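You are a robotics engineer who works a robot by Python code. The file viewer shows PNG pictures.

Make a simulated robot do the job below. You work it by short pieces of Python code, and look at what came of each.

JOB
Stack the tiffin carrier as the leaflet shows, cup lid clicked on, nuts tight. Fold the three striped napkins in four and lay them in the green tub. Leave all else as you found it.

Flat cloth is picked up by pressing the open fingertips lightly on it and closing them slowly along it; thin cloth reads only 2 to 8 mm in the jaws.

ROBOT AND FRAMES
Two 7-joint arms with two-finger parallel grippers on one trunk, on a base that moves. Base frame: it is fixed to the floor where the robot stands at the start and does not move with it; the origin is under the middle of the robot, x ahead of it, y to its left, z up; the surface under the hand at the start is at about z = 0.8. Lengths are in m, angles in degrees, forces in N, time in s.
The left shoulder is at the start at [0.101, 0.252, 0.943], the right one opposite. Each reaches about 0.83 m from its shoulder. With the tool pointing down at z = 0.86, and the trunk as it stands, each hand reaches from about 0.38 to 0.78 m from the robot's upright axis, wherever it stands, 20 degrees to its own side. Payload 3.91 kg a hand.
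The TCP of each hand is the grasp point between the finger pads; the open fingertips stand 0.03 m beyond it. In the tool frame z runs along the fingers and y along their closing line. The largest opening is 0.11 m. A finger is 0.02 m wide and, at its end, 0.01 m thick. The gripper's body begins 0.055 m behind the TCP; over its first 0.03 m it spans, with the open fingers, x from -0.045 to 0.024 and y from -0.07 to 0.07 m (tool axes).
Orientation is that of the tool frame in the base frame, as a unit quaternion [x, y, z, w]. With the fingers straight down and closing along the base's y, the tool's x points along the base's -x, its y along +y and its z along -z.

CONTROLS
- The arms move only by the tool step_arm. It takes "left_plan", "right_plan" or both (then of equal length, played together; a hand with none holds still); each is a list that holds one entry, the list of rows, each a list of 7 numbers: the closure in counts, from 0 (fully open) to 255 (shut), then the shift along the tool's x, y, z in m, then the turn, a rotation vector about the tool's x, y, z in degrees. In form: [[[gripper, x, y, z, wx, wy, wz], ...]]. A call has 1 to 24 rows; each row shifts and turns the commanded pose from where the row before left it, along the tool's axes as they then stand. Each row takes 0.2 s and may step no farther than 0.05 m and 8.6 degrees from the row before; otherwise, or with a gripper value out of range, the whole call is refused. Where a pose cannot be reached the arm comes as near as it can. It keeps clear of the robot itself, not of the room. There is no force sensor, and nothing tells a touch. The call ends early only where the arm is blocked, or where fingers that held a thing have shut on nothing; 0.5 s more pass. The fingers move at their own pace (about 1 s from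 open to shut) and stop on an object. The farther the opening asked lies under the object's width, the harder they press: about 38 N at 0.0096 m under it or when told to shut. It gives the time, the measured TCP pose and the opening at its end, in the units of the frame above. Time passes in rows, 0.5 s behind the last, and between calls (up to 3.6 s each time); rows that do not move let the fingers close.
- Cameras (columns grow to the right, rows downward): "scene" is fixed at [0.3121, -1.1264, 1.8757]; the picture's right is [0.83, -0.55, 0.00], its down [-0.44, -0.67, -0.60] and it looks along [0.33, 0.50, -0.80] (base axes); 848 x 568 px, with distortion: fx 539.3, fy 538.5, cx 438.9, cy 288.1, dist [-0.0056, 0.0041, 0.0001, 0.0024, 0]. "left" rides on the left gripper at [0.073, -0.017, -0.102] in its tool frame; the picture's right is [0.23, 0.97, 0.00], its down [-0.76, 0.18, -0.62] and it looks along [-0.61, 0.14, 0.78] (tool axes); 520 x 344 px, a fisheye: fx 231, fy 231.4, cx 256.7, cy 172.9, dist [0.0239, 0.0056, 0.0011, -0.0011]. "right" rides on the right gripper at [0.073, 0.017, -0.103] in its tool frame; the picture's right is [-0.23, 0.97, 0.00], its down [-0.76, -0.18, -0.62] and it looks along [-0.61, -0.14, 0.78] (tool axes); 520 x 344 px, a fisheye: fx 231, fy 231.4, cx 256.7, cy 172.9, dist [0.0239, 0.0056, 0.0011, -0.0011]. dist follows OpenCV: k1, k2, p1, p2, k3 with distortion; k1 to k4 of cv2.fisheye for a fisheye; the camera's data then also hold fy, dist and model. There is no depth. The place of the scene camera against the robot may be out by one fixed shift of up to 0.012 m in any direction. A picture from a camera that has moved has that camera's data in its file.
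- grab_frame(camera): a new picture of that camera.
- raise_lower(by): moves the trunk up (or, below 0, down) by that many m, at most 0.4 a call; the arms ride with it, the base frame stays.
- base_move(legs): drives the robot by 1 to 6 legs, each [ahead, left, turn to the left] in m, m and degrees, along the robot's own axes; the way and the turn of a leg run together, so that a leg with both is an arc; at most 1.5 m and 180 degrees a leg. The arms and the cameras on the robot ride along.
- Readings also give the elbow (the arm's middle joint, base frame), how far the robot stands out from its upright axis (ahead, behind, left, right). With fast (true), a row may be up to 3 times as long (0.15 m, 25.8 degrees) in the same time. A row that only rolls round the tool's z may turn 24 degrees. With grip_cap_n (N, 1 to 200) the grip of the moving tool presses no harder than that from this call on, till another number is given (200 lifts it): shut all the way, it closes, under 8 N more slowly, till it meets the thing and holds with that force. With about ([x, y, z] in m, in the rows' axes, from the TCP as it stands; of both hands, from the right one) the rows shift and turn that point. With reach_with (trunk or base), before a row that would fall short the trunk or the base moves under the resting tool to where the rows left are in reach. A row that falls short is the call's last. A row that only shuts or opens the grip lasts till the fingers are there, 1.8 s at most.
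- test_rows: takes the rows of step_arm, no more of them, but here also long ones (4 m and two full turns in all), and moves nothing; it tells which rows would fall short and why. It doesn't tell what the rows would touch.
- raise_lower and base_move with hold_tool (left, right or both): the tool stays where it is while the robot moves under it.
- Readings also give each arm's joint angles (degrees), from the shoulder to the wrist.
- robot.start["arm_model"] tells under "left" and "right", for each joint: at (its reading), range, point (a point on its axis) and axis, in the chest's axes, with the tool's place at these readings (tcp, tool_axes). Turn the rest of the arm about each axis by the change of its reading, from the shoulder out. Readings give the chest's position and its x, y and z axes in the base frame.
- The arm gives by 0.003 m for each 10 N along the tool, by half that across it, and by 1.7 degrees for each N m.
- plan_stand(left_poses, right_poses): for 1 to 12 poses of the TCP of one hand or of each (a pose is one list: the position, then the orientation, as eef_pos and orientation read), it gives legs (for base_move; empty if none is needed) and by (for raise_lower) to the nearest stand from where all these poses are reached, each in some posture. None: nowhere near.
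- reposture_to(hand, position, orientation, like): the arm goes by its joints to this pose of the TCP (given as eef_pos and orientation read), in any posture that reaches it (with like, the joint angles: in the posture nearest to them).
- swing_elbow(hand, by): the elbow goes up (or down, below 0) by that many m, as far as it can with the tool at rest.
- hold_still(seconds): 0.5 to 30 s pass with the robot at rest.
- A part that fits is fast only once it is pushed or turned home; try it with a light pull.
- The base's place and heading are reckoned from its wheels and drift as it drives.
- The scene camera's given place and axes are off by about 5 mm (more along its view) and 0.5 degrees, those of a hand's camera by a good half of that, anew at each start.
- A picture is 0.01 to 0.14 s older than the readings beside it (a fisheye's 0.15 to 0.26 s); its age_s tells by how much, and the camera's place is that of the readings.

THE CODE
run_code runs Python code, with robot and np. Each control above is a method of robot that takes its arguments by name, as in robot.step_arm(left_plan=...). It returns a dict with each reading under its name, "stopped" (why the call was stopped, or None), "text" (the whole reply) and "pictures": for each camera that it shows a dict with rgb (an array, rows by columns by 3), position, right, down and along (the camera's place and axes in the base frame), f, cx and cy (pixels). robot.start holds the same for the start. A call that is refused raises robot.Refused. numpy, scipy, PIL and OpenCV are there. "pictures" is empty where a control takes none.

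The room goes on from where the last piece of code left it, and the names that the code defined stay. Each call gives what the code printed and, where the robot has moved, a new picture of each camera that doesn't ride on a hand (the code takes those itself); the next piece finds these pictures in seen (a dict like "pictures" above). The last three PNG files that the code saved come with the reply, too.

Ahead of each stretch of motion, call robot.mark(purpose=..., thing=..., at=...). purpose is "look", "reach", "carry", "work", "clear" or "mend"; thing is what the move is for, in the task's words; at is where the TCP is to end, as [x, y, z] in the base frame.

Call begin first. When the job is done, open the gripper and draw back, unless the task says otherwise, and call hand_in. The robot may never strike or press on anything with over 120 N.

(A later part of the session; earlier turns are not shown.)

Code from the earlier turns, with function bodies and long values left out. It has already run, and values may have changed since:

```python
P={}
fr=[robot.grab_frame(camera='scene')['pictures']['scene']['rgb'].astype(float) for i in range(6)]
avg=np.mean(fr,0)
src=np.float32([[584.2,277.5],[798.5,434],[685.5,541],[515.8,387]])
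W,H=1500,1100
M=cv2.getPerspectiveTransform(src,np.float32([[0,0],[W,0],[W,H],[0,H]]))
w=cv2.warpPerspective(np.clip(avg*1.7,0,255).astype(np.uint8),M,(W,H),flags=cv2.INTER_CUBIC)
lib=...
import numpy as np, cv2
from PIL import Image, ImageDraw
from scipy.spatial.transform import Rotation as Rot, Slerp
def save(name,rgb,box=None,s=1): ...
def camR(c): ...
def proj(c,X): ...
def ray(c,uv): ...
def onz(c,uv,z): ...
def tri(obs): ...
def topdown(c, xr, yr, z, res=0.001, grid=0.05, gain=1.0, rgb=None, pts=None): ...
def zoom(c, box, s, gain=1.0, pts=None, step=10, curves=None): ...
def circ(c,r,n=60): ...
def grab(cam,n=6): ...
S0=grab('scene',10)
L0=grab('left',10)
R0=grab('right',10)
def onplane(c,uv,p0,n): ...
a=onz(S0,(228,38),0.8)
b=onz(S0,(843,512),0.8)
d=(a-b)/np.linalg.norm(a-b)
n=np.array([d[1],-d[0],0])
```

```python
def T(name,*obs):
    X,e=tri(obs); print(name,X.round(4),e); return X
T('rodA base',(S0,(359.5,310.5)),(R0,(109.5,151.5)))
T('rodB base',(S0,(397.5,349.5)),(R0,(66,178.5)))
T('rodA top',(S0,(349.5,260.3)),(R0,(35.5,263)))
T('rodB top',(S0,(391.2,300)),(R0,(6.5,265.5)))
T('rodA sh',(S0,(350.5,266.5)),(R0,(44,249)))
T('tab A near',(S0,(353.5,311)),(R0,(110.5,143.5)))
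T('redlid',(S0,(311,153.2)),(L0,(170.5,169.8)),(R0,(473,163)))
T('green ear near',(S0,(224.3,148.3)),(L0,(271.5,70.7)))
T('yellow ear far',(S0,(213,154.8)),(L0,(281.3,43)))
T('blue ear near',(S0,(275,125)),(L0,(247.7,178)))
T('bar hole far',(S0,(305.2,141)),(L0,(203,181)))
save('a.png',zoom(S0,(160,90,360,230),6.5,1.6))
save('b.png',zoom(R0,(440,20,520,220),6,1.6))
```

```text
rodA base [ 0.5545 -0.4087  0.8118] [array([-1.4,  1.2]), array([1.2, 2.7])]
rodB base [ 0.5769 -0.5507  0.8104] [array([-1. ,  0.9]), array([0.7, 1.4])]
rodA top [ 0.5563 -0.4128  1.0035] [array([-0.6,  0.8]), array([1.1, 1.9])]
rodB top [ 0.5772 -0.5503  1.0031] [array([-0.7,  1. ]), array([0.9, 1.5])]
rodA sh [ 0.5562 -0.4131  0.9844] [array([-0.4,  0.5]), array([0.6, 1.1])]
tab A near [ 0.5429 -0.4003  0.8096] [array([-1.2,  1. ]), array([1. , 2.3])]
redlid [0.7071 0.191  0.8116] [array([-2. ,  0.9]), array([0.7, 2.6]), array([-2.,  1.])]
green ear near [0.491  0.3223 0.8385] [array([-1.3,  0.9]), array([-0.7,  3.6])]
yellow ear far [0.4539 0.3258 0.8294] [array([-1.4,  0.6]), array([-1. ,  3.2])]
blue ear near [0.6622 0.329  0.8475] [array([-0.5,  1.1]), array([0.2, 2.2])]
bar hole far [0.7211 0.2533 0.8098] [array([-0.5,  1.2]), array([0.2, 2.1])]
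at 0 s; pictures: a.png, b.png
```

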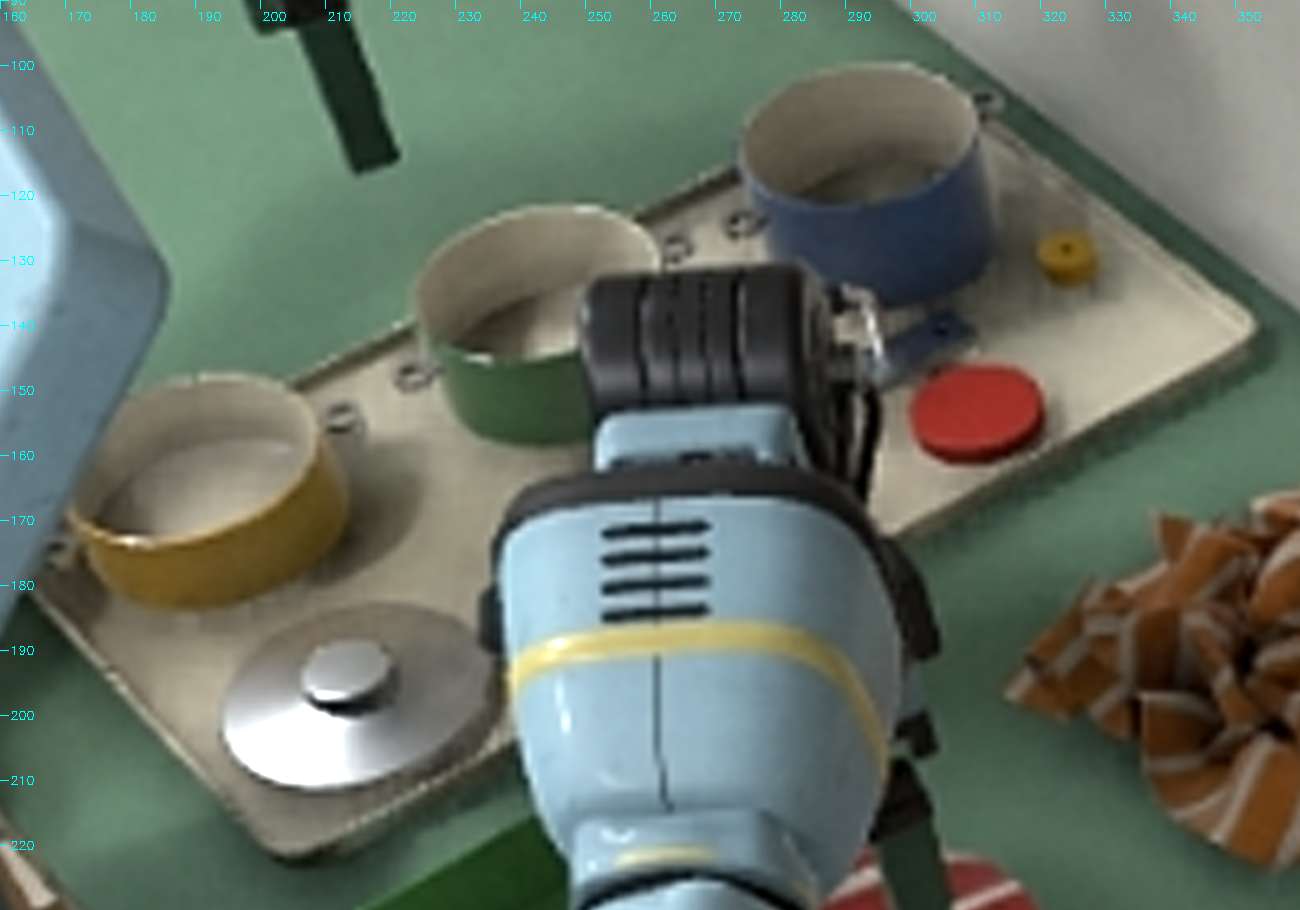

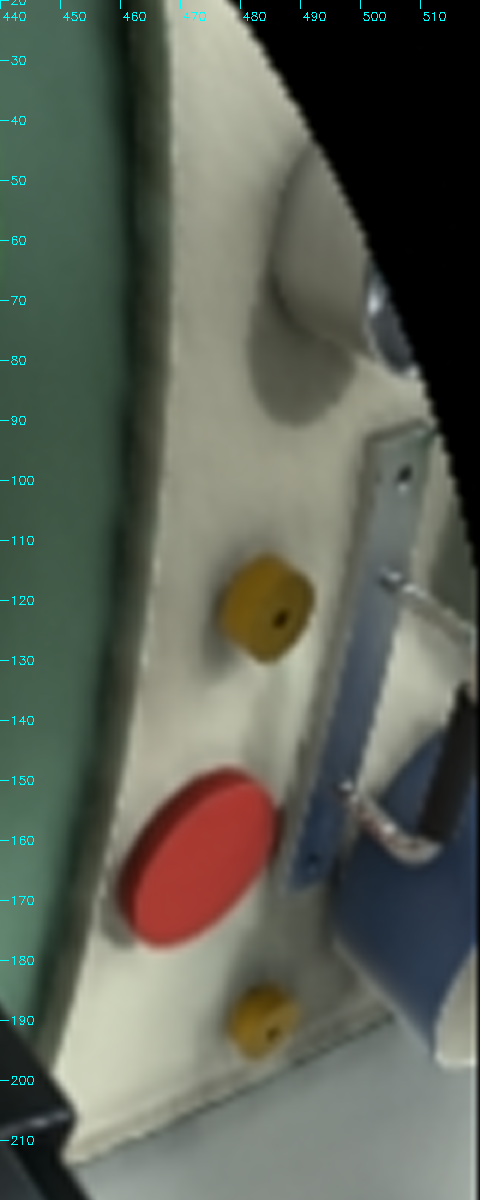

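```python
lib2=r'''
from scipy.optimize import least_squares
AM=robot.start['arm_model']
def Rdown(yaw=0,pitch=0,roll=0):
    # fingers down; yaw about base z (0: camera toward the robot); pitch>0 tips fingers forward; roll>0 tips fingers to the left
    return Rot.from_euler('z',yaw,degrees=True)*Rot.from_euler('y',-pitch,degrees=True)*Rot.from_euler('x',roll,degrees=True)*Rot.from_quat([0,1,0,0])
def fk(h,q,full=False):
    m=AM[h]; R=np.eye(3); t=np.zeros(3); pts=[]
    for i in range(7):
        a=np.array(m['axis'][i]); a=a/np.linalg.norm(a); p=np.array(m['point'][i])
        pts.append(R@p+t)
        Ri=Rot.from_rotvec(a*np.radians(q[i]-m['at'][i])).as_matrix()
        t=t+R@(p-Ri@p); R=R@Ri
    P=R@np.array(m['tcp'])+t; A=R@np.array(m['tool_axes']).T
    return (P,A,np.array(pts)) if full else (P,A)
def chest(st): return np.array(st['chest position']),np.array(st['chest axes']).T
def ik(h,p,R,ch,q0=None,margin=2,w=0.0002):
    cp,cR=ch; pl=cR.T@(np.array(p)-cp); Rl=cR.T@R.as_matrix()
    rg=np.array(AM[h]['range']); lo=rg[:,0]+margin; hi=rg[:,1]-margin
    q0=np.clip(np.array(AM[h]['at'] if q0 is None else q0,float),lo+.01,hi-.01)
    def f(q):
        P,A=fk(h,q); return np.r_[(P-pl)*100,Rot.from_matrix(A@Rl.T).as_rotvec()*20,(q-q0)*w]
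    s=least_squares(f,q0,bounds=(lo,hi)); P,A,pts=fk(h,s.x,True)
    return s.x,np.linalg.norm(P-pl),np.degrees(Rot.from_matrix(A@Rl.T).magnitude()),pts@cR.T+cp
def chest_at(x,y,hd,st=None):
    st=st or robot.start; cp,cR=chest(st); b=st['robot x, y, heading']
    Rz=Rot.from_euler('z',hd-b[2],degrees=True).as_matrix()
    return Rz@(cp-[b[0],b[1],0])+[x,y,0],Rz@cR
def pose7(p,R): return [float(v) for v in list(p)+list(R.as_quat())]
'''
open('/workdir/lib1.py','w').write(lib2); exec(lib2)
ch=chest(robot.start)
P_,A_=fk('left',AM['left']['at']); print(ch[1]@P_+ch[0])
LP={'blue':((0.742,0.283,0.875),Rdown(8.7)),'blueUp':((0.72,0.28,0.96),Rdown(8.7)),'nut2':((0.785,0.27,0.835),Rdown(-10)),'yel':((0.39,0.26,0.85),Rdown(8.7)),'lid':((0.40,0.17,0.85),Rdown(0)),
 'fr_top':((0.51,-0.49,1.06),Rdown(-81)),'fr_low':((0.51,-0.49,0.88),Rdown(-81)),'fr_c':((0.567,-0.48,0.91),Rdown(-81)),'bar':((0.567,-0.48,1.08),Rdown(-81))}
print(robot.plan_stand(left_poses=[pose7(*v) for v in LP.values()])['text'])
for st in [(0.1,-0.25,0),(0.15,-0.25,8),(0.12,-0.2,-10),(0.15,-0.3,0),(0.08,-0.15,-25)]:
    print(st)
    for k,(p,R) in LP.items():
        q,e,ea,pts=ik('left',p,R,chest_at(*st)); print('  ',k,q.round(0),round(e,3),round(ea,1),pts[3].round(2))
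save('a.png',zoom(S0,(110,0,260,130),8,1.6))
```

```text
[0.49506179 0.3048     1.02870582]
legs: [[0.075, 0.0, 0.0], [0.0, 0.0, -90.0]]
by: 0.2
(0.1, -0.25, 0)
   blue [ 146.   45. -102.   38.   98.  -99.    1.] 0.0 0.0 [0.45 0.21 1.01]
   blueUp [ 155.   43. -103.   36.   97. -108.    1.] 0.0 0.0 [0.44 0.21 1.05]
   nut2 [137.  29. -89.  11.  87. -97. -29.] 0.004 1.2 [0.5  0.14 0.99]
   yel [ 149.  110.  -85.  128.  100. -113.   28.] 0.0 0.0 [0.12 0.33 0.92]
   lid [ 159.  101.  -94.  139.  106. -111.   41.] 0.0 0.0 [0.17 0.33 0.92]
   fr_top [168. -21. -81.  53. 123. -97.   0.] 0.035 9.3 [ 0.43 -0.14  1.14]
   fr_low [151. -21. -90.  68. 112. -85.   8.] 0.02 5.5 [ 0.48 -0.15  1.06]
   fr_c [152. -21. -90.  58. 112. -89.  -2.] 0.022 5.9 [ 0.47 -0.15  1.06]
   bar [168. -21. -84.  44. 122. -98.  -9.] 0.042 11.4 [ 0.43 -0.14  1.13]
(0.15, -0.25, 8)
   blue [ 145.   42. -100.   49.   99.  -99.    7.] 0.0 0.0 [0.44 0.25 1.01]
   blueUp [ 154.   41. -100.   47.   99. -108.    7.] 0.0 0.0 [0.43 0.24 1.05]
   nut2 [ 139.   30. -101.   30.   99.  -95.  -19.] 0.0 0.0 [0.49 0.19 0.99]
   yel [ 157.  105.  -93.  131.  101. -113.   30.] 0.0 0.0 [0.12 0.33 0.91]
   lid [ 168.   95. -104.  142.  109. -108.   42.] 0.001 0.3 [0.17 0.34 0.94]
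   fr_top [168. -21. -75.  65. 122. -89.   6.] 0.053 14.5 [ 0.46 -0.1   1.14]
   fr_low [157. -21. -90.  81. 117. -72.  12.] 0.046 12.2 [ 0.49 -0.1   1.08]
   fr_c [157. -21. -90.  71. 118. -77.   3.] 0.044 11.8 [ 0.49 -0.1   1.09]
   bar [168. -21. -76.  57. 121. -92.  -2.] 0.058 15.6 [ 0.46 -0.1   1.14]
(0.12, -0.2, -10)
   blue [ 153.   70. -101.   70.   94. -103.   19.] 0.0 0.0 [0.44 0.31 0.99]
   blueUp [ 165.   68. -104.   69.   96. -113.   19.] 0.0 0.0 [0.44 0.3  1.03]
   nut2 [ 146.   63. -103.   61.   95.  -96.   -3.] 0.0 0.0 [0.48 0.28 0.99]
   yel [ 141.  130.  -72.  139.  106. -113.   30.] 0.0 0.0 [0.12 0.33 0.91]
   lid [ 143.  116.  -73.  142.  117. -113.   42.] 0.027 6.5 [0.2  0.36 0.92]
   fr_top [ 168.  -21.  -83.   48.  123. -100.    6.] 0.027 7.3 [ 0.46 -0.15  1.13]
   fr_low [150. -21. -90.  64. 110. -89.  14.] 0.01 2.8 [ 0.51 -0.16  1.05]
   fr_c [151. -21. -90.  53. 111. -94.   4.] 0.01 2.6 [ 0.51 -0.16  1.06]
   bar [ 168.  -21.  -86.   39.  122. -102.   -4.] 0.033 8.7 [ 0.46 -0.15  1.13]
(0.15, -0.3, 0)
   blue [ 149.   56. -103.   49.   96. -100.    1.] 0.0 0.0 [0.45 0.21 1.01]
   blueUp [ 158.   54. -102.   47.   94. -110.   -0.] 0.0 0.0 [0.44 0.21 1.04]
   nut2 [ 142.   46. -102.   34.   98.  -96.  -23.] 0.0 0.0 [0.49 0.17 0.99]
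   yel [ 142.  120.  -78.  124.   98. -113.   14.] 0.0 0.0 [0.11 0.25 0.92]
   lid [ 147.  115.  -80.  139.  106. -113.   26.] 0.0 0.0 [0.14 0.27 0.91]
   fr_top [ 168.  -21.  -75.   57.  122. -107.    7.] 0.005 1.4 [ 0.48 -0.19  1.14]
   fr_low [149. -19. -85.  80. 109. -92.  19.] 0.0 0.0 [ 0.53 -0.18  1.05]
   fr_c [150. -17. -85.  70. 110. -96.   8.] 0.0 0.0 [ 0.53 -0.18  1.06]
   bar [ 168.  -21.  -77.   47.  119. -109.   -3.] 0.011 2.7 [ 0.48 -0.19  1.14]
(0.08, -0.15, -25)
   blue [ 157.   87.  -97.   76.   86. -110.   22.] 0.0 0.0 [0.45 0.32 0.96]
   blueUp [ 168.   87.  -97.   79.   85. -113.   24.] 0.027 8.8 [0.45 0.32 0.97]
   nut2 [ 152.   81. -103.   67.   89. -101.    1.] 0.0 0.0 [0.48 0.3  0.97]
   yel [ 136.  145.  -67.  141.  108. -113.   32.] 0.01 1.4 [0.13 0.34 0.92]
   lid [ 137.  132.  -66.  142.  120. -113.   41.] 0.036 8.2 [0.2  0.36 0.93]
   fr_top [ 164.  -21.  -90.   29.  118. -109.   -0.] 0.011 2.9 [ 0.43 -0.2   1.12]
   fr_low [146. -13. -91.  57. 106. -95.  14.] 0.0 0.0 [ 0.51 -0.18  1.03]
   fr_c [148. -13. -91.  45. 107. -99.   3.] 0.0 0.0 [ 0.5  -0.18  1.04]
   bar [ 164.  -21.  -90.   19.  113. -111.  -11.] 0.021 5.4 [ 0.44 -0.2   1.11]
at 0 s; pictures: scene, a.png
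```

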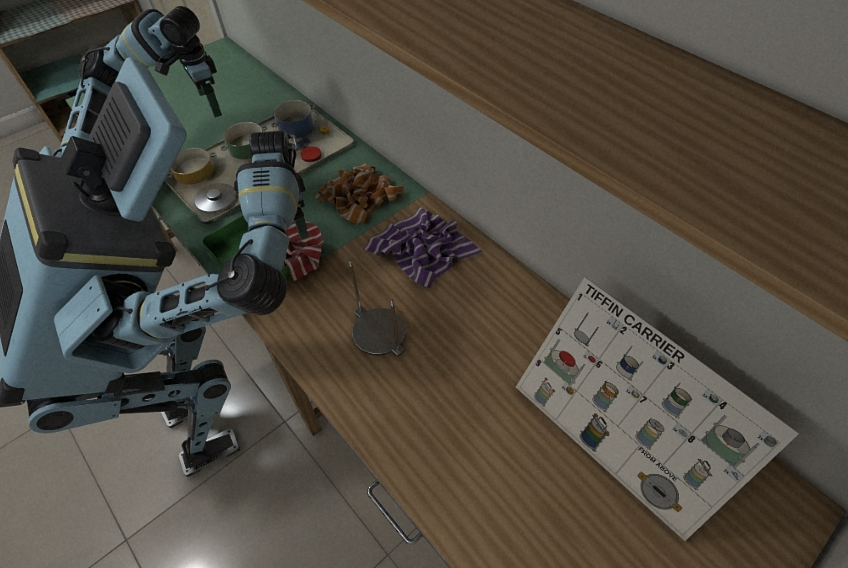

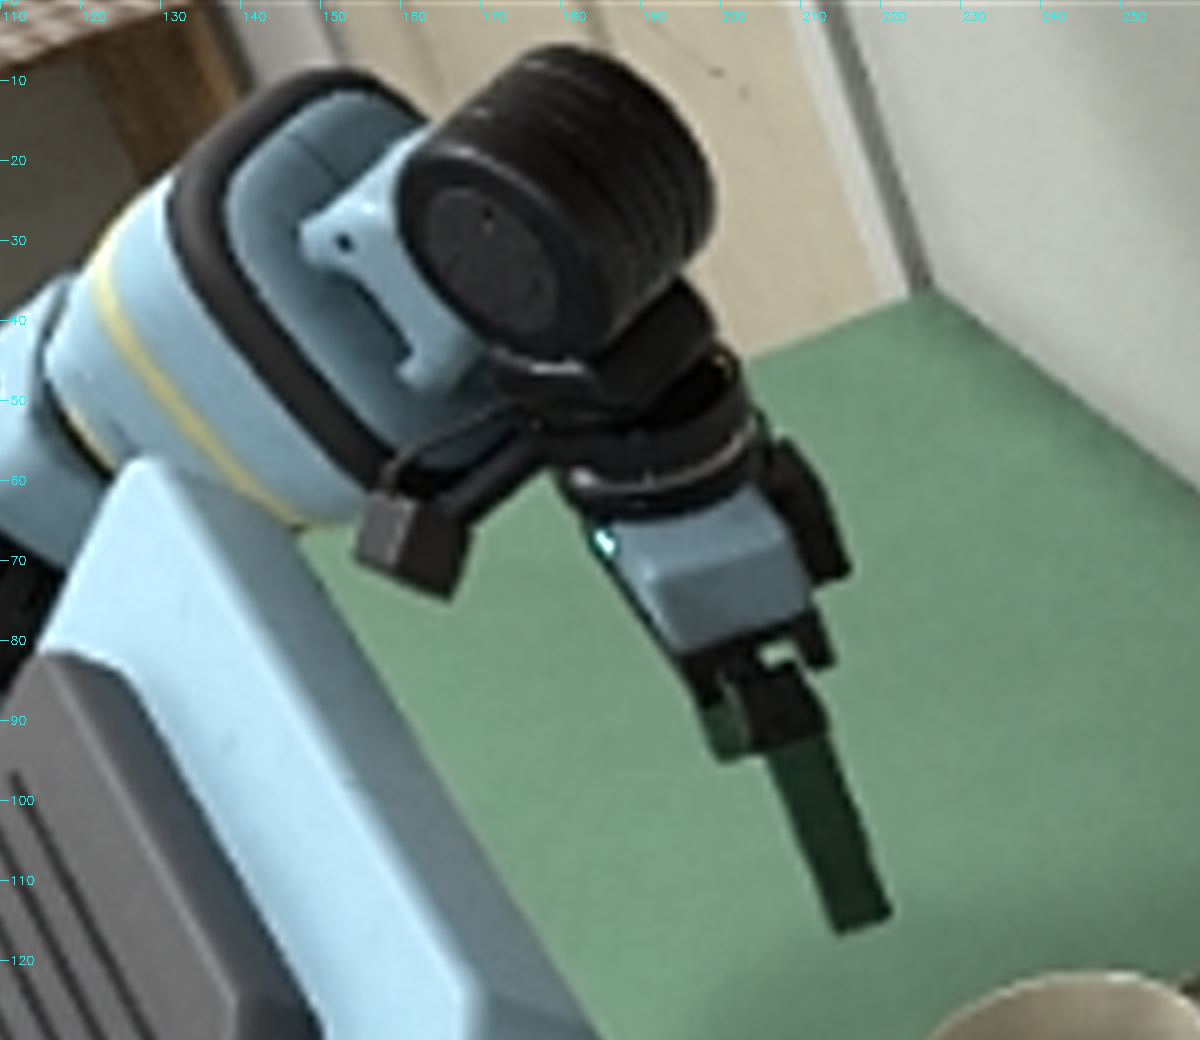

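```python
for uv in [(305,0),(600,178),(847,325)]: print('shelf front',onz(S0,uv,1.47).round(3))
robot.mark(purpose='reach',thing='blue tin',at=[0.495,0.305,1.21])
st=robot.raise_lower(by=0.18)
print(st['text'])
```

```text
shelf front [ 0.62  -0.274  1.47 ]
shelf front [ 0.715 -0.841  1.47 ]
shelf front [ 0.762 -1.106  1.47 ]
clock: 2.8
left_eef_pos: [0.4957, 0.3047, 1.2075]
left_orientation: [0.001, 1.0, 0.0, 0.001]
left_gripper_width: 0.1098
left_joint angles: [151.7, 46.3, -90.1, 84.7, 112.1, -115.3, 43.2]
left_elbow: [0.278, 0.472, 1.2561]
right_eef_pos: [0.5146, -0.1752, 1.1437]
right_orientation: [-0.003, 1.0, 0.002, -0.002]
right_gripper_width: 0.1098
right_joint angles: [132.3, 31.7, -72.3, 88.0, 102.4, -114.9, 60.7]
right_elbow: [0.3549, -0.4022, 1.1978]
trunk travel left (down, up): [-0.382, 0.132]
robot x, y, heading: [0.0036, -0.0003, -0.0]
stands out: [0.57, 0.3, 0.54, 0.48]
chest position: [0.0504, -0.0, 1.1273]
chest axes: [[0.8795, 0.0, -0.4758], [0.0, 1.0, 0.0], [0.4758, 0.0, 0.8795]]
at 3 s; pictures: scene
```

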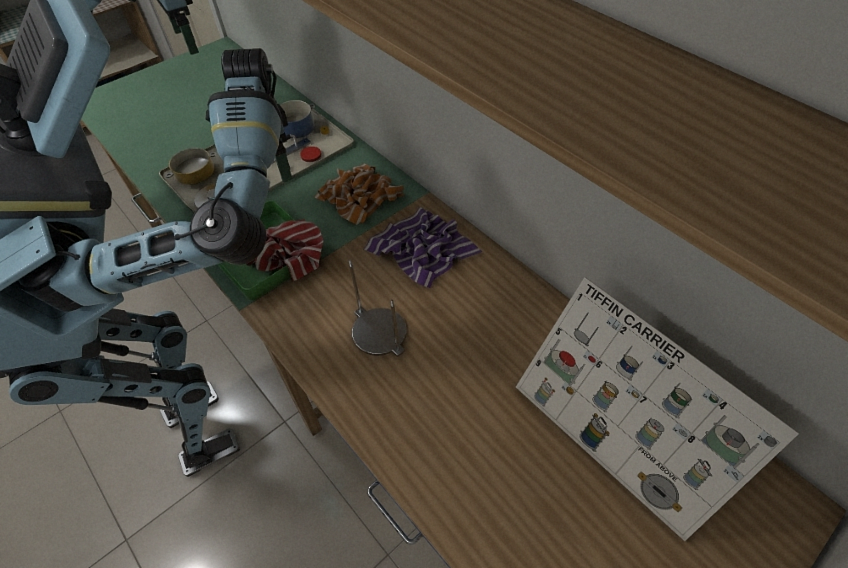

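```python
S1=grab('scene',10); L1=grab('left',10); R1=grab('right',10)
for uv in [(182,395),(170,382),(208,452),(240,443),(180,460),(190,472)]:
    print('robot',uv,[onplane(S0,uv,(0,y,0),np.array([0,1.,0])).round(3) for y in(-0.1,-0.15)], onz(S0,uv,0.02).round(3))
for uv in [(218,395),(165,420)]: print('left foot',onz(S0,uv,0.02).round(3))
for uv in [(315,432),(318,410)]: print('leg',onz(S0,uv,0.0).round(3))
for uv in [(108,190),(108,205),(65,357),(70,340)]: print('chest',uv,[onplane(S0,uv,(0,y,0),np.array([0,1.,0])).round(3) for y in(-0.15,-0.2)])
def evalst(s,LP,h='left',verbose=False):
    worst=0; out=[]
    for k,(p,R) in LP.items():
        q,e,ea,pts=ik(h,p,R,chest_at(*s,st=st),q0=st[h+'_joint angles'],margin=4); worst=max(worst,e); out.append((k,q.round(0),round(e,3),round(ea,1),pts[3].round(2)))
    if verbose:
        for o in out: print('   ',*o)
    return worst,min(o[1][3] for o in out)
LP['nutB']=((0.577,-0.55,1.03),Rdown(-81))
for hd in [-15,-30,-45,-60]:
    for x in [0.06,0.1]:
        print(hd,x,[(y,)+tuple(np.round(evalst((x,y,hd),LP),3).tolist()) for y in [-0.1,-0.15,-0.2,-0.25,-0.3]])
save('a.png',S1['rgb']*1.6,(0,280,340,500),4)
save('b.png',L1['rgb']*1.3,None,2.5)
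save('c.png',R1['rgb']*1.5,None,2.5)
```

```text
robot (182, 395) [array([ 0.062, -0.1  ,  0.39 ]), array([ 0.074, -0.15 ,  0.462])] [-0.001  0.155  0.02 ]
robot (170, 382) [array([ 0.06 , -0.1  ,  0.476]), array([ 0.072, -0.15 ,  0.544])] [-0.022  0.234  0.02 ]
robot (208, 452) [array([ 0.004, -0.1  , -0.002]), array([ 0.019, -0.15 ,  0.089])] [ 0.008 -0.112  0.02 ]
robot (240, 443) [array([ 0.106, -0.1  , -0.061]), array([ 0.116, -0.15 ,  0.033])] [ 0.114 -0.143  0.02 ]
robot (180, 460) [array([-0.078, -0.1  ,  0.045]), array([-0.059, -0.15 ,  0.134])] [-0.084 -0.086  0.02 ]
robot (190, 472) [array([-0.086, -0.1  , -0.068]), array([-0.066, -0.15 ,  0.027])] [-0.068 -0.147  0.02 ]
left foot [0.113 0.08  0.02 ]
left foot [-0.084  0.091  0.02 ]
leg [ 0.356 -0.243 -0.   ]
leg [ 0.402 -0.172 -0.   ]
chest (108, 190) [array([ 0.209, -0.15 ,  1.18 ]), array([ 0.214, -0.2  ,  1.216])]
chest (108, 205) [array([ 0.194, -0.15 ,  1.149]), array([ 0.2  , -0.2  ,  1.186])]
chest (65, 357) [array([-0.061, -0.15 ,  0.81 ]), array([-0.042, -0.2  ,  0.865])]
chest (70, 340) [array([-0.028, -0.15 ,  0.854]), array([-0.01 , -0.2  ,  0.906])]
-15 0.06 [(-0.1, 0.098, 40.0), (-0.15, 0.071, 29.0), (-0.2, 0.045, 11.0), (-0.25, 0.021, 11.0), (-0.3, 0.028, 11.0)]
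-15 0.1 [(-0.1, 0.093, 47.0), (-0.15, 0.065, 45.0), (-0.2, 0.039, 43.0), (-0.25, 0.014, 27.0), (-0.3, 0.01, 11.0)]
-30 0.06 [(-0.1, 0.047, 21.0), (-0.15, 0.03, 22.0), (-0.2, 0.012, 20.0), (-0.25, 0.001, 11.0), (-0.3, 0.015, 11.0)]
-30 0.1 [(-0.1, 0.06, 27.0), (-0.15, 0.044, 28.0), (-0.2, 0.024, 41.0), (-0.25, 0.002, 47.0), (-0.3, 0.0, 22.0)]
-45 0.06 [(-0.1, 0.043, 11.0), (-0.15, 0.023, 44.0), (-0.2, 0.001, 47.0), (-0.25, 0.001, 22.0), (-0.3, 0.015, 11.0)]
-45 0.1 [(-0.1, 0.055, 11.0), (-0.15, 0.032, 53.0), (-0.2, 0.008, 62.0), (-0.25, 0.0, 48.0), (-0.3, 0.006, 18.0)]
-60 0.06 [(-0.1, 0.024, 56.0), (-0.15, 0.0, 55.0), (-0.2, 0.001, 36.0), (-0.25, 0.009, 11.0), (-0.3, 0.056, 11.0)]
-60 0.1 [(-0.1, 0.03, 63.0), (-0.15, 0.006, 68.0), (-0.2, 0.0, 54.0), (-0.25, 0.0, 32.0), (-0.3, 0.077, 11.0)]
at 3 s; pictures: a.png, b.png, c.png
```

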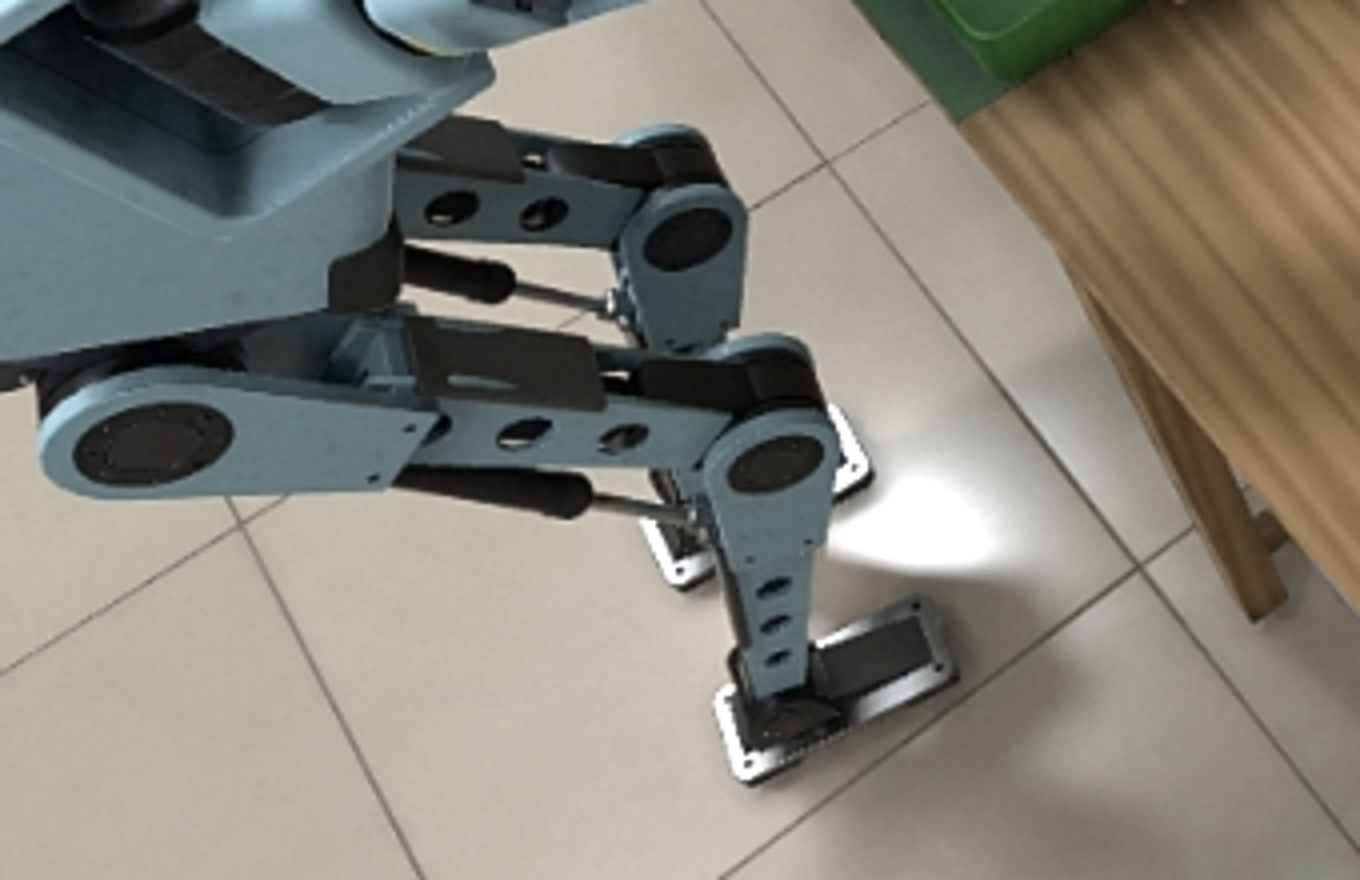

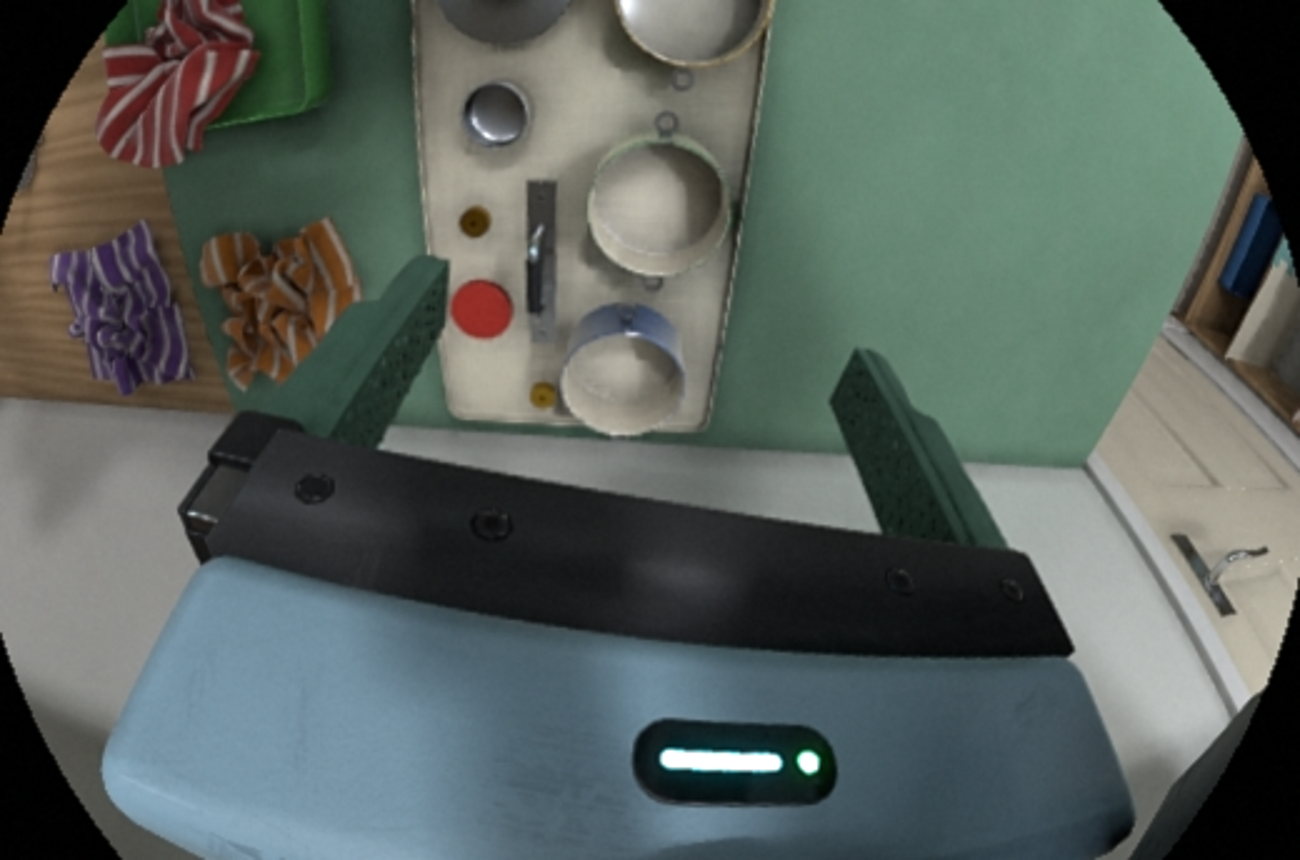

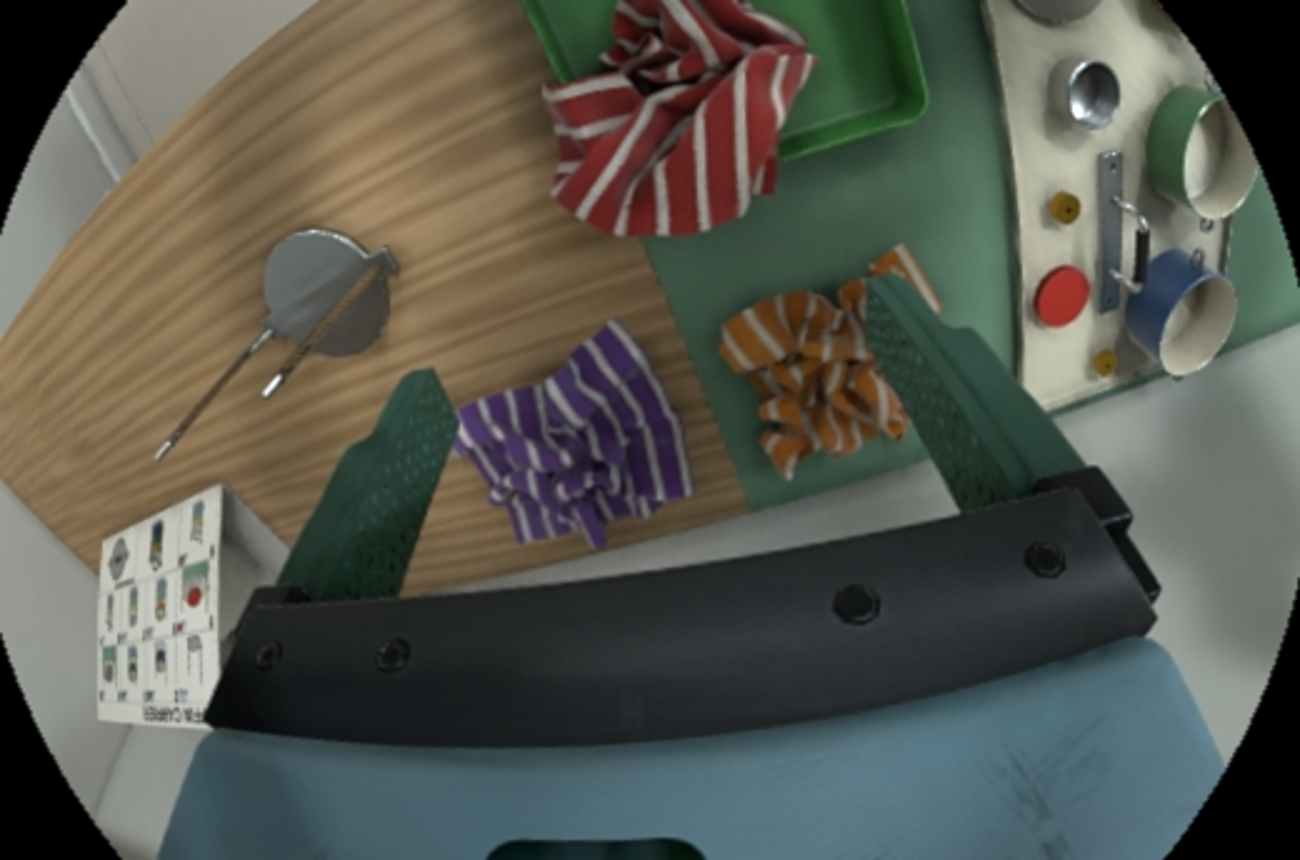

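```python
LP['nut2']=((0.785,0.27,0.835),Rdown(20))
for s in [(0.11,-0.26,-35),(0.115,-0.25,-40),(0.11,-0.24,-45)]:
    print(s); evalst(s,LP,verbose=True)
def Rlook(zdir,xup=(0,0,1)):
    z=np.array(zdir,float); z/=np.linalg.norm(z); x=np.array(xup,float); x=x-z*(x@z); x/=np.linalg.norm(x); return Rot.from_matrix(np.array([x,np.cross(z,x),z]).T)
RP={'park':((0.42,-0.68,0.98),Rlook((0.8,0.55,-0.25))),'park2':((0.40,-0.66,1.0),Rlook((0.8,0.5,-0.4))),'holdB':((0.55,-0.57,0.88),Rlook((0.5,0.8,-0.3))),'holdB2':((0.55,-0.555,0.88),Rlook((0.9,0.2,-0.3)))}
for s in [(0.11,-0.26,-35),(0.115,-0.25,-40)]:
    print(s); evalst(s,RP,'right',verbose=True)
```

```text
(0.11, -0.26, -35)
    blue [ 134.  107. -108.   64.   87.  -85.    1.] 0.0 0.0 [0.44 0.21 1.09]
    blueUp [ 135.  111.  -91.   71.   80. -102.    3.] 0.0 0.0 [0.42 0.22 1.09]
    nut2 [ 128.   95. -120.   50.  103.  -74.    9.] 0.0 0.0 [0.5  0.18 1.1 ]
    yel [  58.  143. -120.  121.  144.  -17.  -35.] 0.0 0.0 [0.32 0.17 1.33]
    lid [  39.  140. -110.  138.   75.    2.   35.] 0.0 0.0 [0.4  0.14 1.35]
    fr_top [137.  20. -90.  98. 108. -94.  33.] 0.0 0.0 [ 0.61 -0.2   1.22]
    fr_low [ 120.   20. -100.  102.   90.  -80.   36.] 0.0 0.0 [ 0.62 -0.21  1.12]
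    fr_c [123.  24. -99.  97.  93. -82.  26.] 0.0 0.0 [ 0.63 -0.18  1.14]
    bar [137.  23. -90.  91. 108. -97.  23.] 0.0 0.0 [ 0.61 -0.18  1.22]
    nutB [132.  12. -93.  76. 103. -93.  18.] 0.0 0.0 [ 0.59 -0.24  1.2 ]
(0.115, -0.25, -40)
    blue [ 133.  116. -103.   67.   85.  -87.    1.] 0.0 0.0 [0.44 0.21 1.08]
    blueUp [ 132.  119.  -87.   74.   79. -103.    3.] 0.0 0.0 [0.42 0.22 1.09]
    nut2 [ 134.  105. -117.   55.   93.  -78.   10.] 0.0 0.0 [0.49 0.19 1.09]
    yel [  40.  133. -129.  120.   51.   21.   64.] 0.0 0.0 [0.45 0.14 1.32]
    lid [  46.  142. -121.  138.   74.    3.   33.] 0.0 0.0 [0.4  0.13 1.35]
    fr_top [137.  24. -90. 101. 108. -94.  37.] 0.0 0.0 [ 0.63 -0.21  1.22]
    fr_low [ 120.   25. -101.  106.   89.  -80.   40.] 0.0 0.0 [ 0.64 -0.21  1.12]
    fr_c [123.  30. -99. 102.  93. -82.  30.] 0.0 0.0 [ 0.65 -0.18  1.14]
    bar [138.  28. -90.  95. 108. -98.  27.] 0.0 0.0 [ 0.63 -0.18  1.22]
    nutB [133.  18. -93.  81. 103. -93.  22.] 0.0 0.0 [ 0.62 -0.24  1.2 ]
(0.11, -0.24, -45)
    blue [ 131.  122. -100.   67.   84.  -88.   -0.] 0.0 0.0 [0.44 0.21 1.08]
    blueUp [ 130.  125.  -84.   74.   79. -103.    1.] 0.0 0.0 [0.43 0.21 1.09]
    nut2 [ 134.  112. -113.   55.   90.  -80.    9.] 0.0 0.0 [0.49 0.18 1.08]
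    yel [  46.  133. -138.  118.   52.   24.   61.] 0.0 0.0 [0.46 0.13 1.31]
    lid [  49.  142. -129.  136.   69.    5.   36.] 0.0 0.0 [0.42 0.12 1.34]
    fr_top [137.  30. -91. 104. 108. -95.  39.] 0.0 0.0 [ 0.64 -0.21  1.22]
    fr_low [ 121.   30. -101.  108.   89.  -80.   42.] 0.0 0.0 [ 0.65 -0.22  1.12]
    fr_c [ 124.   36. -100.  104.   93.  -82.   32.] 0.0 0.0 [ 0.66 -0.19  1.14]
    bar [139.  34. -91.  98. 108. -98.  29.] 0.0 0.0 [ 0.64 -0.19  1.22]
    nutB [133.  24. -94.  84. 103. -93.  24.] 0.0 0.0 [ 0.63 -0.25  1.19]
(0.11, -0.26, -35)
    park [ 98.  68. -82. 117. 145. -22. 110.] 0.0 0.0 [-0.03 -0.83  1.07]
    park2 [111.  71. -90. 126. 114. -22. 147.] 0.0 0.0 [-0.05 -0.83  1.1 ]
    holdB [ 84.  30. -69.  83. 128. -47. 105.] 0.0 0.0 [ 0.15 -0.77  0.96]
    holdB2 [ 114.   30. -118.  112.  160.   37.  109.] 0.0 0.0 [ 0.18 -0.79  1.08]
(0.115, -0.25, -40)
    park [ 96.  61. -78. 111. 141. -26. 112.] 0.0 0.0 [-0.04 -0.81  1.05]
    park2 [110.  64. -88. 121. 119. -25. 142.] 0.0 0.0 [-0.05 -0.81  1.09]
    holdB [ 85.  22. -68.  76. 126. -53. 104.] 0.0 0.0 [ 0.15 -0.74  0.95]
    holdB2 [ 113.   25. -116.  108.  160.   32.  109.] 0.0 0.0 [ 0.16 -0.77  1.08]
at 3 s; pictures: none, as the robot has not moved
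```

```python
LP['lid']=((0.40,0.17,0.85),Rdown(30))
LP['yelUp']=((0.42,0.24,0.96),Rdown(8.7))
for s in [(0.125,-0.29,-15),(0.12,-0.27,-22),(0.12,-0.26,-28)]:
    print(s); evalst(s,LP,verbose=True)
```

```text
(0.125, -0.29, -15)
    blue [ 122.   74. -108.   52.  100.  -79.    0.] 0.0 0.0 [0.45 0.21 1.12]
    blueUp [ 136.   80. -106.   62.   92.  -93.    5.] 0.0 0.0 [0.42 0.23 1.14]
    nut2 [ 110.   60. -102.   29.  105.  -77.    3.] 0.0 0.0 [0.51 0.15 1.08]
    yel [ 129.  141. -106.  123.   78.  -86.    7.] 0.0 0.0 [0.08 0.22 1.07]
    lid [ 130.  139. -111.  138.   74.  -88.   46.] 0.0 0.0 [0.1  0.23 1.06]
    fr_top [136.  -2. -87.  84. 108. -94.  21.] 0.0 0.0 [ 0.55 -0.18  1.22]
    fr_low [ 120.   -2. -100.   88.   92.  -80.   24.] 0.0 0.0 [ 0.56 -0.19  1.12]
    fr_c [122.   1. -98.  82.  95. -83.  15.] 0.0 0.0 [ 0.57 -0.17  1.14]
    bar [137.  -0. -88.  75. 108. -97.  11.] 0.0 0.0 [ 0.55 -0.18  1.23]
    nutB [133. -14. -92.  56. 104. -93.   4.] 0.0 0.0 [ 0.52 -0.25  1.19]
    yelUp [ 140.  134.  -90.  125.   87. -111.   14.] 0.0 0.0 [0.13 0.24 1.04]
(0.12, -0.27, -22)
    blue [ 128.   87. -112.   61.   96.  -80.    4.] 0.0 0.0 [0.44 0.23 1.11]
    blueUp [ 138.   92. -103.   69.   87.  -96.    7.] 0.0 0.0 [0.42 0.24 1.12]
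    nut2 [ 115.   75. -109.   44.  105.  -74.   10.] 0.0 0.0 [0.5  0.19 1.1 ]
    yel [  87.  143. -104.  125.   94.  -49.    8.] 0.0 0.0 [0.16 0.23 1.24]
    lid [ 101.  143. -105.  140.   79.  -63.   50.] 0.001 0.4 [0.14 0.24 1.18]
    fr_top [136.   4. -88.  86. 108. -94.  25.] 0.0 0.0 [ 0.57 -0.19  1.22]
    fr_low [ 120.    3. -100.   91.   91.  -80.   28.] 0.0 0.0 [ 0.58 -0.19  1.12]
    fr_c [122.   7. -98.  85.  95. -83.  18.] 0.0 0.0 [ 0.59 -0.17  1.14]
    bar [137.   6. -89.  78. 107. -97.  15.] 0.0 0.0 [ 0.57 -0.17  1.22]
    nutB [132.  -7. -92.  60. 104. -93.   8.] 0.0 0.0 [ 0.54 -0.24  1.19]
    yelUp [ 135.  143.  -85.  127.   88. -111.   14.] 0.005 1.1 [0.14 0.24 1.05]
(0.12, -0.26, -28)
    blue [ 133.   98. -111.   66.   91.  -83.    5.] 0.0 0.0 [0.44 0.23 1.1 ]
    blueUp [ 138.  102.  -97.   73.   83. -100.    7.] 0.0 0.0 [0.42 0.24 1.1 ]
    nut2 [ 121.   86. -115.   52.  104.  -73.   12.] 0.0 0.0 [0.5  0.2  1.11]
    yel [  63.  143. -110.  125.  114.  -23.   -6.] 0.0 0.0 [0.27 0.2  1.32]
    lid [  64.  143. -104.  140.   85.  -26.   52.] 0.003 0.8 [0.27 0.2  1.32]
    fr_top [136.  10. -89.  91. 108. -94.  29.] 0.0 0.0 [ 0.59 -0.19  1.22]
    fr_low [ 120.   10. -100.   95.   91.  -80.   32.] 0.0 0.0 [ 0.6  -0.2   1.12]
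    fr_c [123.  14. -98.  90.  94. -83.  23.] 0.0 0.0 [ 0.61 -0.18  1.14]
    bar [137.  13. -89.  84. 108. -97.  19.] 0.0 0.0 [ 0.59 -0.18  1.22]
    nutB [132.   1. -93.  67. 104. -93.  13.] 0.0 0.0 [ 0.57 -0.24  1.2 ]
    yelUp [ 127.  143.  -84.  122.   91. -111.   16.] 0.038 8.2 [0.18 0.25 1.09]
at 3 s; pictures: none, as the robot has not moved
```

```python
robot.mark(purpose='reach',thing='blue tin',at=[0.68,-0.12,1.21])
st=robot.base_move(legs=[[0.157,-0.262,-16]])
print(st['text'])
L2=grab('left',8); R2=grab('right',8)
save('b.png',L2['rgb']*1.3,None,2.5)
save('c.png',R2['rgb']*1.5,None,2.5)
```

```text
clock: 8.7
left_eef_pos: [0.5865, 0.1319, 1.2088]
left_orientation: [0.057, 0.998, 0.001, 0.005]
left_gripper_width: 0.1098
left_joint angles: [151.8, 46.5, -90.0, 85.1, 111.8, -115.2, 43.4]
left_elbow: [0.3891, 0.3229, 1.256]
right_eef_pos: [0.5514, -0.3466, 1.1451]
right_orientation: [0.054, 0.999, 0.002, -0.001]
right_gripper_width: 0.1098
right_joint angles: [132.4, 31.6, -72.2, 87.9, 102.4, -115.0, 60.7]
right_elbow: [0.368, -0.5551, 1.1989]
trunk travel left (down, up): [-0.382, 0.132]
robot x, y, heading: [0.0639, -0.1177, -6.5]
stands out: [0.56, 0.3, 0.54, 0.48]
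chest position: [0.1101, -0.1209, 1.1272]
chest axes: [[0.8741, -0.0996, -0.4755], [0.1132, 0.9936, 0.0], [0.4725, -0.0538, 0.8797]]
stopped in leg 1: the robot was blocked (the scanner: something stands in the base's way); the commanded pose is now the measured one
at 9 s; pictures: scene, b.png, c.png
```

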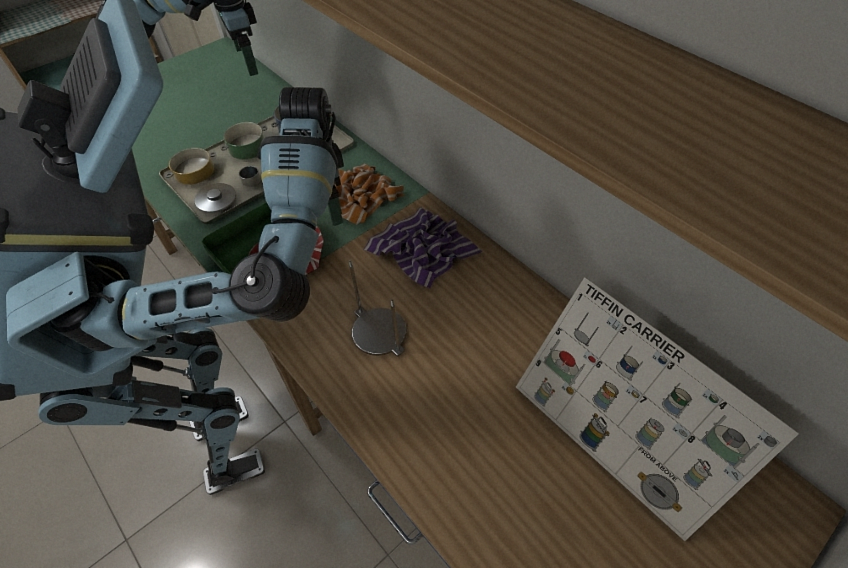

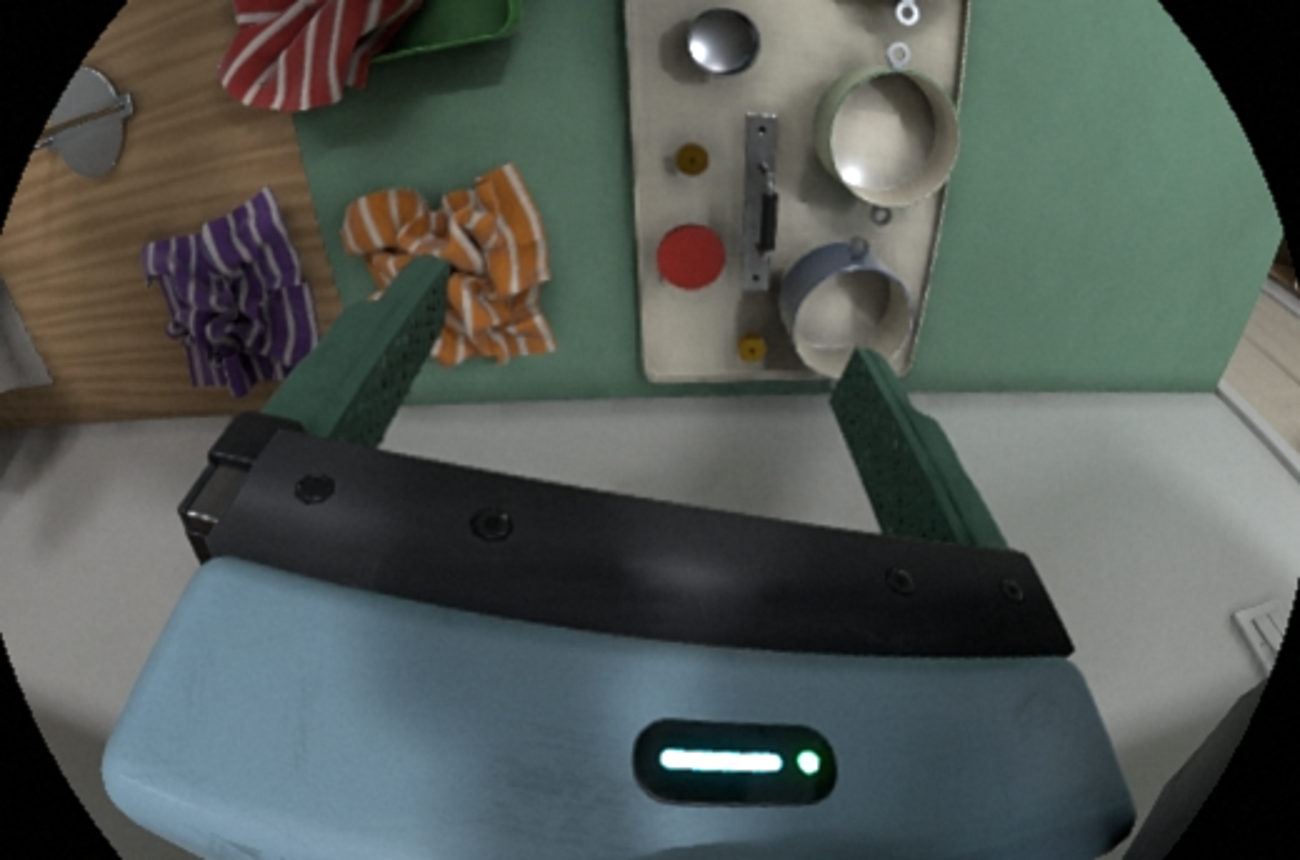

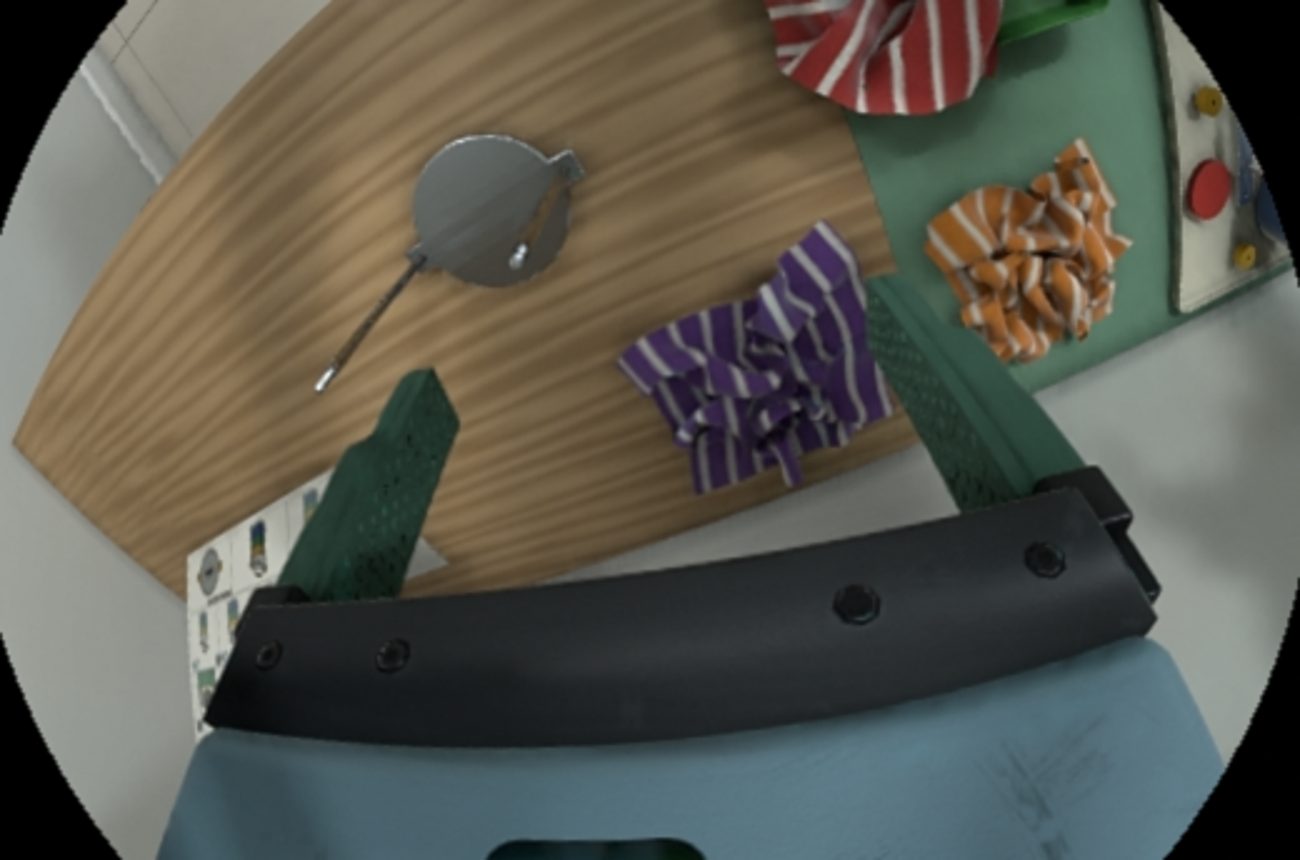

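```python
def legs_to_pose(legs,b):
    x,y,h=b
    for a,l,t in legs:
        th=np.radians(t); s,c=(np.sin(th)/th,(1-np.cos(th))/th) if abs(th)>1e-6 else (1,0)
        dx,dy=s*a-c*l,c*a+s*l; H=np.radians(h)
        x+=dx*np.cos(H)-dy*np.sin(H); y+=dx*np.sin(H)+dy*np.cos(H); h+=t
    return x,y,h
E0=np.array([0.294,-0.071]); N0=np.array([0.9885,0.1514])
def ps(L=None,R=None):
    kw={}
    if L: kw['left_poses']=[pose7(*v) for v in L]
    if R: kw['right_poses']=[pose7(*v) for v in R]
    r=robot.plan_stand(**kw)
    if r.get('legs') is None: print(r['text']); return
    p=legs_to_pose(r['legs'],st['robot x, y, heading']); print(r['legs'],r.get('by'),np.round(p,3),'gap',round(float((E0-p[:2])@N0),3))
ps(list(LP.values()))
ps([LP[k] for k in LP if k not in('nut2','nutB')])
ps([LP[k] for k in LP if k not in('nut2','nutB','blue','blueUp')])
ps([LP[k] for k in ('nut2','blue')])
for x in [0.75,0.8,0.83,0.86,0.9]:
    ps([((x,0.1,0.85),Rdown(0))],[((x+0.06,-0.3,0.85),Rdown(0))])
for x in [0.8,0.85,0.9,0.93]:
    ps([((x,0.1,0.85),Rdown(0))])
```

```text
legs: None
by: None
[[0.0, 0.075, 0.0], [0.0, 0.0, -90.0]] 0.1 [ 7.20e-02 -4.30e-02 -9.65e+01] gap 0.215
[[0.0, -0.3, 0.0], [0.0, 0.0, -15.0]] 0.0 [  0.03   -0.416 -21.5  ] gap 0.313
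[[0.0, 0.15, 0.0], [0.0, 0.0, -30.0]] 0.0 [ 8.10e-02  3.10e-02 -3.65e+01] gap 0.195
[[0.15, 0.225, 0.0], [0.0, 0.0, 15.0]] 0.0 [0.238 0.089 8.5  ] gap 0.031
[[0.15, 0.225, 0.0], [0.0, 0.0, 15.0]] 0.0 [0.238 0.089 8.5  ] gap 0.031
legs: None
by: None
legs: None
by: None
legs: None
by: None
[[0.0, 0.075, 0.0], [0.0, 0.0, -30.0]] -0.1 [  0.072  -0.043 -36.5  ] gap 0.215
[[0.0, 0.15, 0.0], [0.0, 0.0, -60.0]] 0.0 [ 8.10e-02  3.10e-02 -6.65e+01] gap 0.195
[[0.0, 0.15, 0.0], [0.0, 0.0, -60.0]] 0.0 [ 8.10e-02  3.10e-02 -6.65e+01] gap 0.195
[[0.0, 0.15, 0.0], [0.0, 0.0, -60.0]] 0.0 [ 8.10e-02  3.10e-02 -6.65e+01] gap 0.195
at 9 s; pictures: scene
```

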